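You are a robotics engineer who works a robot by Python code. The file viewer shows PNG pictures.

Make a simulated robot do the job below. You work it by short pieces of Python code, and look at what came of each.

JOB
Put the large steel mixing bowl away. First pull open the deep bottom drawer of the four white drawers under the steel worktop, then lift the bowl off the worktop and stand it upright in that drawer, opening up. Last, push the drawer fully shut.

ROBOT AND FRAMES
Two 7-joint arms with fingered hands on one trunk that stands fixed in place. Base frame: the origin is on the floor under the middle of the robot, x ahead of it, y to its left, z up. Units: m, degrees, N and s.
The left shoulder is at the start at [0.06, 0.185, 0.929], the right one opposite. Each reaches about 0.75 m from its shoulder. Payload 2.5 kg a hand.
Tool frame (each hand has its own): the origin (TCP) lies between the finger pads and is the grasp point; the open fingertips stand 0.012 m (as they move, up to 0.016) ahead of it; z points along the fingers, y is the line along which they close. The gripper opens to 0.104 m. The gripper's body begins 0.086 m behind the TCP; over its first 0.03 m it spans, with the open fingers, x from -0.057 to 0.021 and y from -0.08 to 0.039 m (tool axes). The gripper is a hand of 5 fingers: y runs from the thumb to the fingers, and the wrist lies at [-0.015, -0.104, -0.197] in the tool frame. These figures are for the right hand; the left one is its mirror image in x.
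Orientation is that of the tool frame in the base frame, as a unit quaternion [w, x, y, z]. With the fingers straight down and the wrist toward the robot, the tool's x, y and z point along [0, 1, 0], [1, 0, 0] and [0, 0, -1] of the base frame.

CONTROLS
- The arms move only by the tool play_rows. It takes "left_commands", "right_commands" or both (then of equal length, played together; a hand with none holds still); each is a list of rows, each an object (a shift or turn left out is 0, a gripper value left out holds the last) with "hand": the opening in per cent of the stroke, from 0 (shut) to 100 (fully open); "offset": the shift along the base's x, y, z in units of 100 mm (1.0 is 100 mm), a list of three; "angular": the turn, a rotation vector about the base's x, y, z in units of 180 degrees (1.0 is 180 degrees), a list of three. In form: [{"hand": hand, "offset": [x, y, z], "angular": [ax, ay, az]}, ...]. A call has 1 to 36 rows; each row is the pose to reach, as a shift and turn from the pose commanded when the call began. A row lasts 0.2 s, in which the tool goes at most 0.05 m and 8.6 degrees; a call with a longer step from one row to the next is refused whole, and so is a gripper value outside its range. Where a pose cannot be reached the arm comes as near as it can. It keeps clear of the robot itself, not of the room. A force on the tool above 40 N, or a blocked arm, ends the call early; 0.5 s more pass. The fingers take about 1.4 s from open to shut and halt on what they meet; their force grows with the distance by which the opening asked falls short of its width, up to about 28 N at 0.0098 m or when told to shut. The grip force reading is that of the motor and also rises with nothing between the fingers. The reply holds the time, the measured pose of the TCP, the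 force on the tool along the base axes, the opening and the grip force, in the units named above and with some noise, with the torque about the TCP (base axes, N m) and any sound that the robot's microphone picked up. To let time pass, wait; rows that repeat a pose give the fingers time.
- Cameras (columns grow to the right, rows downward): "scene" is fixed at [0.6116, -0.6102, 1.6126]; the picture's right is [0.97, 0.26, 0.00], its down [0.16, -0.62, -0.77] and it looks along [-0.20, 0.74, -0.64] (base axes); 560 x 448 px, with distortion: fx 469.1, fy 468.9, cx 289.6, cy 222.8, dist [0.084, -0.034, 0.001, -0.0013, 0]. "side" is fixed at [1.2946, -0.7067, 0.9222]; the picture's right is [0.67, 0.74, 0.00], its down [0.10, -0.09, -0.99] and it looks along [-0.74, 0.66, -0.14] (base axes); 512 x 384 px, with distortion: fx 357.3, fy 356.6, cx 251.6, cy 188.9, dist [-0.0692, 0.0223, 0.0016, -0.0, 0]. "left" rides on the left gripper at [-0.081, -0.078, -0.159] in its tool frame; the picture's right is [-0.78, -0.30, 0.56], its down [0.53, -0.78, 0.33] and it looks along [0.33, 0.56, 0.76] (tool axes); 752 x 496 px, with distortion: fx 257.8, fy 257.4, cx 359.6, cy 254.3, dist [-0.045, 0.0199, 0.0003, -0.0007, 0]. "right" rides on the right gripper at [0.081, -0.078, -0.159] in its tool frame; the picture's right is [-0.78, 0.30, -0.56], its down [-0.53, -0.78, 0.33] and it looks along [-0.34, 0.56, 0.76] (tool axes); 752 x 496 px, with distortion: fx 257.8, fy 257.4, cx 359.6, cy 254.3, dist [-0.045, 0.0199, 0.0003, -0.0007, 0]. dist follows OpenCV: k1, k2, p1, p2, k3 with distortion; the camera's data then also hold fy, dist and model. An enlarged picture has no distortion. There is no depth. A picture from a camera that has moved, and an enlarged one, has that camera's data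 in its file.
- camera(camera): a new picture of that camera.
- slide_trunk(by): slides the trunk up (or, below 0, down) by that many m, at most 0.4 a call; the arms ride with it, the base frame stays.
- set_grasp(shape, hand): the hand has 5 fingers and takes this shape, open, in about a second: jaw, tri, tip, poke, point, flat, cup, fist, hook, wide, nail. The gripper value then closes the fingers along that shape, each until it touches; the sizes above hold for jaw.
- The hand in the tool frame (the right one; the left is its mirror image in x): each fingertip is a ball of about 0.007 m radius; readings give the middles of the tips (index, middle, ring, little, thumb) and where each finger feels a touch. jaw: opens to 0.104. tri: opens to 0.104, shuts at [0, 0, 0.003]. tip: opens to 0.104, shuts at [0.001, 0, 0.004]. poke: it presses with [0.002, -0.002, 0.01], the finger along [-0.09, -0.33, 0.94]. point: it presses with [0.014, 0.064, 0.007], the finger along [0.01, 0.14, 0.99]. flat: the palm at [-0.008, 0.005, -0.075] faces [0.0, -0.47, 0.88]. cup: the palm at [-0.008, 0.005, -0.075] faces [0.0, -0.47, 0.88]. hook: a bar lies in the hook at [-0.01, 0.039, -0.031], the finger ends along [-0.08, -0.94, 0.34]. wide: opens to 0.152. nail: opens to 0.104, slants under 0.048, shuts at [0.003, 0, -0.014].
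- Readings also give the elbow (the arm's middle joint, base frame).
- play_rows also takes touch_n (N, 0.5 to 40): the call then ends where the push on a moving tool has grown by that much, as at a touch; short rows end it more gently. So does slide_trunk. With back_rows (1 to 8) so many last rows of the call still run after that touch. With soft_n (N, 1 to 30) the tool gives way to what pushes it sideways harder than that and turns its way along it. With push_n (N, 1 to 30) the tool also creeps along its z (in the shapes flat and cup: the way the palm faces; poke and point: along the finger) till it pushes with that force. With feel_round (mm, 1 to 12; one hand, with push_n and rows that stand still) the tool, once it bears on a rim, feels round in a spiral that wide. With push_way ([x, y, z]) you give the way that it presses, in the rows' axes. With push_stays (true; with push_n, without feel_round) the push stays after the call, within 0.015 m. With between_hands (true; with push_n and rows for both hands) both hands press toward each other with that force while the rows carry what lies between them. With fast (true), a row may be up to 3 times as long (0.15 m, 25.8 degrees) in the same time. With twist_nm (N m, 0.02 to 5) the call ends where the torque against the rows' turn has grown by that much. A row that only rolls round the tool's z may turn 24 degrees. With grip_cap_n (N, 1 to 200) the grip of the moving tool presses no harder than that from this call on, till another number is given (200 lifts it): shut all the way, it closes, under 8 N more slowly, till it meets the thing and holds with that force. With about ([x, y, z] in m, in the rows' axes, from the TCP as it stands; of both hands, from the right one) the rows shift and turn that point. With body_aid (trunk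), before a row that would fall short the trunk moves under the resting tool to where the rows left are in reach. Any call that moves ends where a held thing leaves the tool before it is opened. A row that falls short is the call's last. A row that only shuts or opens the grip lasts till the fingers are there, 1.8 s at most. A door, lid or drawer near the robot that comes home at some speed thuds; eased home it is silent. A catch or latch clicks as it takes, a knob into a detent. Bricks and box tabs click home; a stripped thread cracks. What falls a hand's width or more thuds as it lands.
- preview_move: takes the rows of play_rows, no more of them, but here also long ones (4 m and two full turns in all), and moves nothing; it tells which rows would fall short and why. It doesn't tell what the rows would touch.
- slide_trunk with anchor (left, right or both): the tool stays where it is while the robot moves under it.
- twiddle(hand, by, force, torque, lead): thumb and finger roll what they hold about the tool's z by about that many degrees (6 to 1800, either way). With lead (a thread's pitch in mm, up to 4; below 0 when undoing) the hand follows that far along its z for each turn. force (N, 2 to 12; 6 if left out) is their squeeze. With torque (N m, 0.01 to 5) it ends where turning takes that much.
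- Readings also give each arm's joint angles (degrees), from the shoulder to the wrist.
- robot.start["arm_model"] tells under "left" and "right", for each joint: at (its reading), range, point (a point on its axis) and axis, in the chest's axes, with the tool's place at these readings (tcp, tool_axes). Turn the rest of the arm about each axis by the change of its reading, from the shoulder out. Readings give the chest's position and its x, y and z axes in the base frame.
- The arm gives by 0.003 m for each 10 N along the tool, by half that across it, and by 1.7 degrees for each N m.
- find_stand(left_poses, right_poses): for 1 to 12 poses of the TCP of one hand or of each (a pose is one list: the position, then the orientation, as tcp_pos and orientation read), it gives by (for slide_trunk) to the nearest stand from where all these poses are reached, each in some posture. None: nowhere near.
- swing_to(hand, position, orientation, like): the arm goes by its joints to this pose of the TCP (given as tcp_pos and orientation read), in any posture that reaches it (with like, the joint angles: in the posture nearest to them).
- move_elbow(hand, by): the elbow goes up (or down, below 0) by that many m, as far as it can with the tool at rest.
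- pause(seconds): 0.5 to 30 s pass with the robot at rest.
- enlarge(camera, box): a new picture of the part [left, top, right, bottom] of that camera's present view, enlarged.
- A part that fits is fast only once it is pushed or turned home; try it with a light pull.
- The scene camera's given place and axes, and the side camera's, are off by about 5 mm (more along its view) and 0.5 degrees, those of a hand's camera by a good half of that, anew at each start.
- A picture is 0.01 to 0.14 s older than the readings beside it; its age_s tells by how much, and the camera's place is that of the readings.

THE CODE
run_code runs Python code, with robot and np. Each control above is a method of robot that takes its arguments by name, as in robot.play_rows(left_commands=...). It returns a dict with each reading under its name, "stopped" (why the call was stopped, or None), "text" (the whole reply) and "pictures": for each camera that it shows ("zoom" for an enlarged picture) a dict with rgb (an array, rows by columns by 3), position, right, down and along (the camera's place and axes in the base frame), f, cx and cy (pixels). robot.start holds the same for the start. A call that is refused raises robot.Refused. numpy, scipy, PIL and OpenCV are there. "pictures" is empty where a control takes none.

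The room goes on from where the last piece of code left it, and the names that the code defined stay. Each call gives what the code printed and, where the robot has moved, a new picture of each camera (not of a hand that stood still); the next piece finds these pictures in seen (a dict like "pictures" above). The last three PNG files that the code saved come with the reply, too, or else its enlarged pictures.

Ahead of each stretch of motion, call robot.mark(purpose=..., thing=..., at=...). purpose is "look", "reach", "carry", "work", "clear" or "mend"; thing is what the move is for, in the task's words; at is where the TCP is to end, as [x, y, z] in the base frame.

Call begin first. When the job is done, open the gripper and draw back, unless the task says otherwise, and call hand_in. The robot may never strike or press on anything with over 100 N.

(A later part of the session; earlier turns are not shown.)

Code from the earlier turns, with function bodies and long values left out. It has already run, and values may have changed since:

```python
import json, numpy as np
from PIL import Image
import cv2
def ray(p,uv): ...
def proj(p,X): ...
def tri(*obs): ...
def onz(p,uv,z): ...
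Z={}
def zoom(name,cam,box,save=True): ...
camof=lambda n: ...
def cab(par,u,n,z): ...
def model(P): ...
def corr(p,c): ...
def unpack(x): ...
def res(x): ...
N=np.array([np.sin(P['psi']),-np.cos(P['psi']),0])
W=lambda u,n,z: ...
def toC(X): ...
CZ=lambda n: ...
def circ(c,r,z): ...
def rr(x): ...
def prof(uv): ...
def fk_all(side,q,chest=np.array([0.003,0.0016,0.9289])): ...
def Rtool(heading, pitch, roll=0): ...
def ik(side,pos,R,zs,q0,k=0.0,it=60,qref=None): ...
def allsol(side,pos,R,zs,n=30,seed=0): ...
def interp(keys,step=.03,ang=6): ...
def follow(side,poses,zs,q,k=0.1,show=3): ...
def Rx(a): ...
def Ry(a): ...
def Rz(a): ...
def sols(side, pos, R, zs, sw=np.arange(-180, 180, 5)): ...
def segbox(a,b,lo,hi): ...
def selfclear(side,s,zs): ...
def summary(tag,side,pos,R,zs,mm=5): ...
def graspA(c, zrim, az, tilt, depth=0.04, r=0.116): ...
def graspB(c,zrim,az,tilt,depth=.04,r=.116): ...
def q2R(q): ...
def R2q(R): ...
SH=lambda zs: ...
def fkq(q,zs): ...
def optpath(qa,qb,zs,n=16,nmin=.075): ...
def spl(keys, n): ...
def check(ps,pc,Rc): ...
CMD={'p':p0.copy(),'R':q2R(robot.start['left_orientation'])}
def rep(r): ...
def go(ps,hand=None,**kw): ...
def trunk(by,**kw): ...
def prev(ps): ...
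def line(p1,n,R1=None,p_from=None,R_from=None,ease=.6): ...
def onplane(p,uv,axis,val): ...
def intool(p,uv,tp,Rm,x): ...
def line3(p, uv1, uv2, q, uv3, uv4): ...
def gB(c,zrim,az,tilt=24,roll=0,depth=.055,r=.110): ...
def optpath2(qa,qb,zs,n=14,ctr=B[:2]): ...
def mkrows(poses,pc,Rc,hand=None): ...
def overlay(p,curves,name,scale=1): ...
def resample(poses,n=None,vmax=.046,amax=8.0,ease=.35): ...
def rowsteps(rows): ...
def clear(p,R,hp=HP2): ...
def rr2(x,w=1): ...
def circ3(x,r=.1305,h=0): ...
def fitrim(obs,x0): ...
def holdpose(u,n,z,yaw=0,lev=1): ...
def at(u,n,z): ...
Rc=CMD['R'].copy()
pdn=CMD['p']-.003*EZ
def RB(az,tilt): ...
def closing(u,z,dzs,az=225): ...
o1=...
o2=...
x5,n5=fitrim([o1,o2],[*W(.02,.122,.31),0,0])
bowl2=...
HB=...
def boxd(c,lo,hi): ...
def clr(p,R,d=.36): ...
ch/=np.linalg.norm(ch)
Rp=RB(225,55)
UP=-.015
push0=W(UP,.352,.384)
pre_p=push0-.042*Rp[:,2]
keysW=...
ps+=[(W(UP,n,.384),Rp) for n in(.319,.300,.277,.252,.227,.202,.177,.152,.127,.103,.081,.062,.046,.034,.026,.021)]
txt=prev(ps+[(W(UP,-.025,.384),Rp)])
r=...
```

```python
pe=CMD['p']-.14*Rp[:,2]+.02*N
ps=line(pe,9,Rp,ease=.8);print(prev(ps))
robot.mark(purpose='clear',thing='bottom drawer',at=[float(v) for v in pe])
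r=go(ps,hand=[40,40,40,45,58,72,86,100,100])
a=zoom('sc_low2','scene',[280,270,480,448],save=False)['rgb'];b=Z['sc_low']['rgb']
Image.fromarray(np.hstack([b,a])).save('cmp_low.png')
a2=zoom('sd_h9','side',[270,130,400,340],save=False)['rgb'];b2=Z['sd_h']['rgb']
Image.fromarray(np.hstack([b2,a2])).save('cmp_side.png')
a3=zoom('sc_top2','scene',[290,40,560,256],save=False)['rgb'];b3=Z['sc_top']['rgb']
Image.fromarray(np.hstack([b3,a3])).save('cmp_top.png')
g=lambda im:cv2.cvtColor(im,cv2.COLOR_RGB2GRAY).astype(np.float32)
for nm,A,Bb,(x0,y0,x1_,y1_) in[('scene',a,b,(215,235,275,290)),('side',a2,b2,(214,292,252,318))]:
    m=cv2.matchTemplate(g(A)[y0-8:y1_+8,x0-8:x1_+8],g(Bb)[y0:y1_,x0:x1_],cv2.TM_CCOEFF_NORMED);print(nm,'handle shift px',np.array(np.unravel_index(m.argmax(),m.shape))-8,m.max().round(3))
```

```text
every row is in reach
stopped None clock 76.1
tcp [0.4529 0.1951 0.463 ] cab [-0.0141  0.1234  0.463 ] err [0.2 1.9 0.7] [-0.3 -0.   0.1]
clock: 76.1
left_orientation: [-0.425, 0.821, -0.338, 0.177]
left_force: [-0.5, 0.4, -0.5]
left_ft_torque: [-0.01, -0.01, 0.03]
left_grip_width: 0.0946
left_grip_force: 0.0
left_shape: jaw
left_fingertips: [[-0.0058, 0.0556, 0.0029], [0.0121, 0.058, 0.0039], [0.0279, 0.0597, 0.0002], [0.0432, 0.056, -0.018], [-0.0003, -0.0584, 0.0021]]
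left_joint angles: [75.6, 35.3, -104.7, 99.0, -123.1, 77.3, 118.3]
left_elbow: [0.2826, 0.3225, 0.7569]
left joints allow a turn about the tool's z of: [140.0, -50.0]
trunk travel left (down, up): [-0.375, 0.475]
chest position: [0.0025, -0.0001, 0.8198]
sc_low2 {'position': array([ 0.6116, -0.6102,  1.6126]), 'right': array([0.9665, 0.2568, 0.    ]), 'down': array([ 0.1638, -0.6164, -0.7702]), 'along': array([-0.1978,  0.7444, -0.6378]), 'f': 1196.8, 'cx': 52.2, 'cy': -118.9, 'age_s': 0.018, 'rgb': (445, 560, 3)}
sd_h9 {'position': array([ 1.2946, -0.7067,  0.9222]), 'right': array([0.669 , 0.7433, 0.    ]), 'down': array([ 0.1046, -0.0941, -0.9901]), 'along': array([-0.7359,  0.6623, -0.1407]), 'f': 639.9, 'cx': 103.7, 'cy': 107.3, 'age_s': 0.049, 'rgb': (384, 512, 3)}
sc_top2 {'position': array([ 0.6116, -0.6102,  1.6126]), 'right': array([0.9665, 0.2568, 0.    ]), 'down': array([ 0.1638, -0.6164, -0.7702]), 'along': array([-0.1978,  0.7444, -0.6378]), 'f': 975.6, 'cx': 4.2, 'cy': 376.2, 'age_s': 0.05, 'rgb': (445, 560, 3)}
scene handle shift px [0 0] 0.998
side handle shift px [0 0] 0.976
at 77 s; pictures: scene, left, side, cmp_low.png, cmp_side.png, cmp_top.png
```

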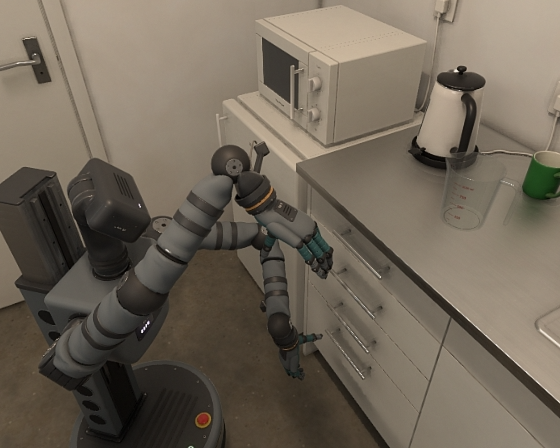

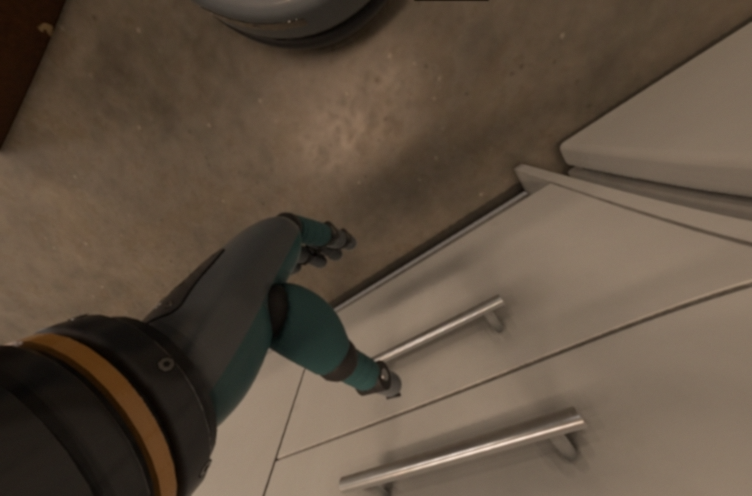

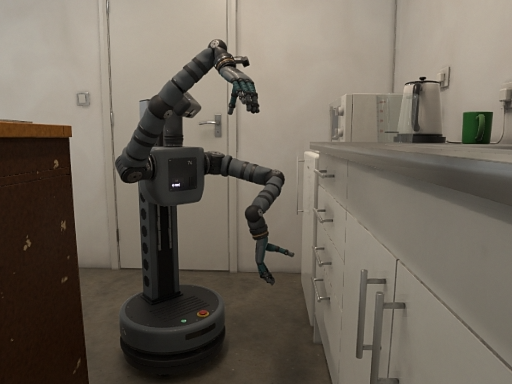

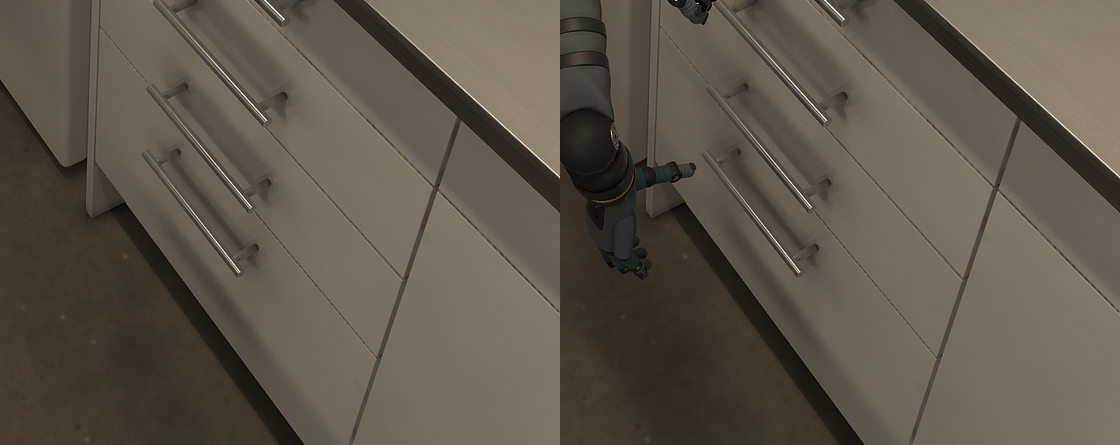

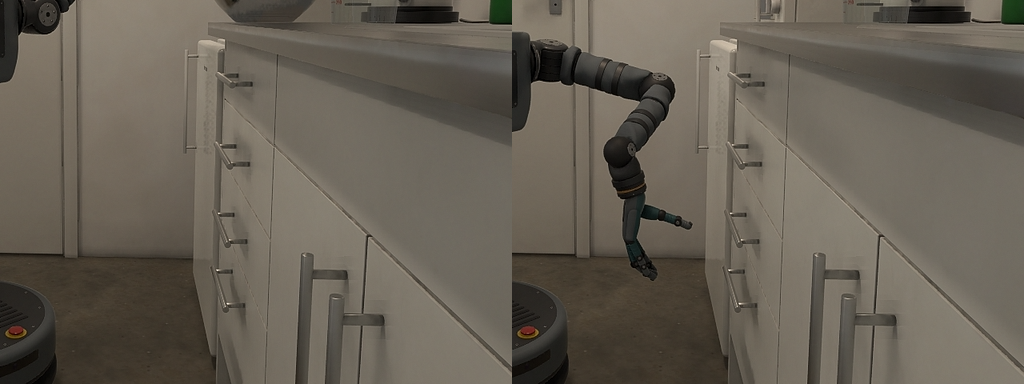

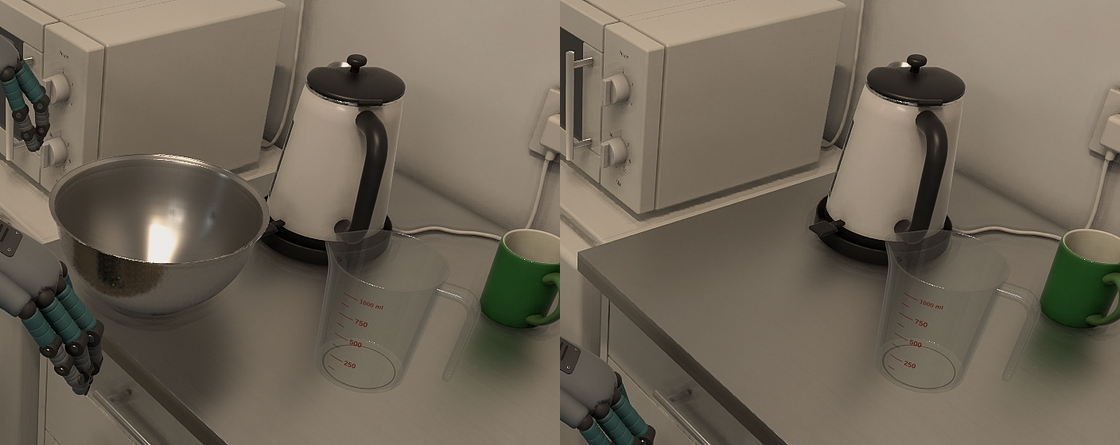

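Request:
hand_in()

```text
Handed in.
```

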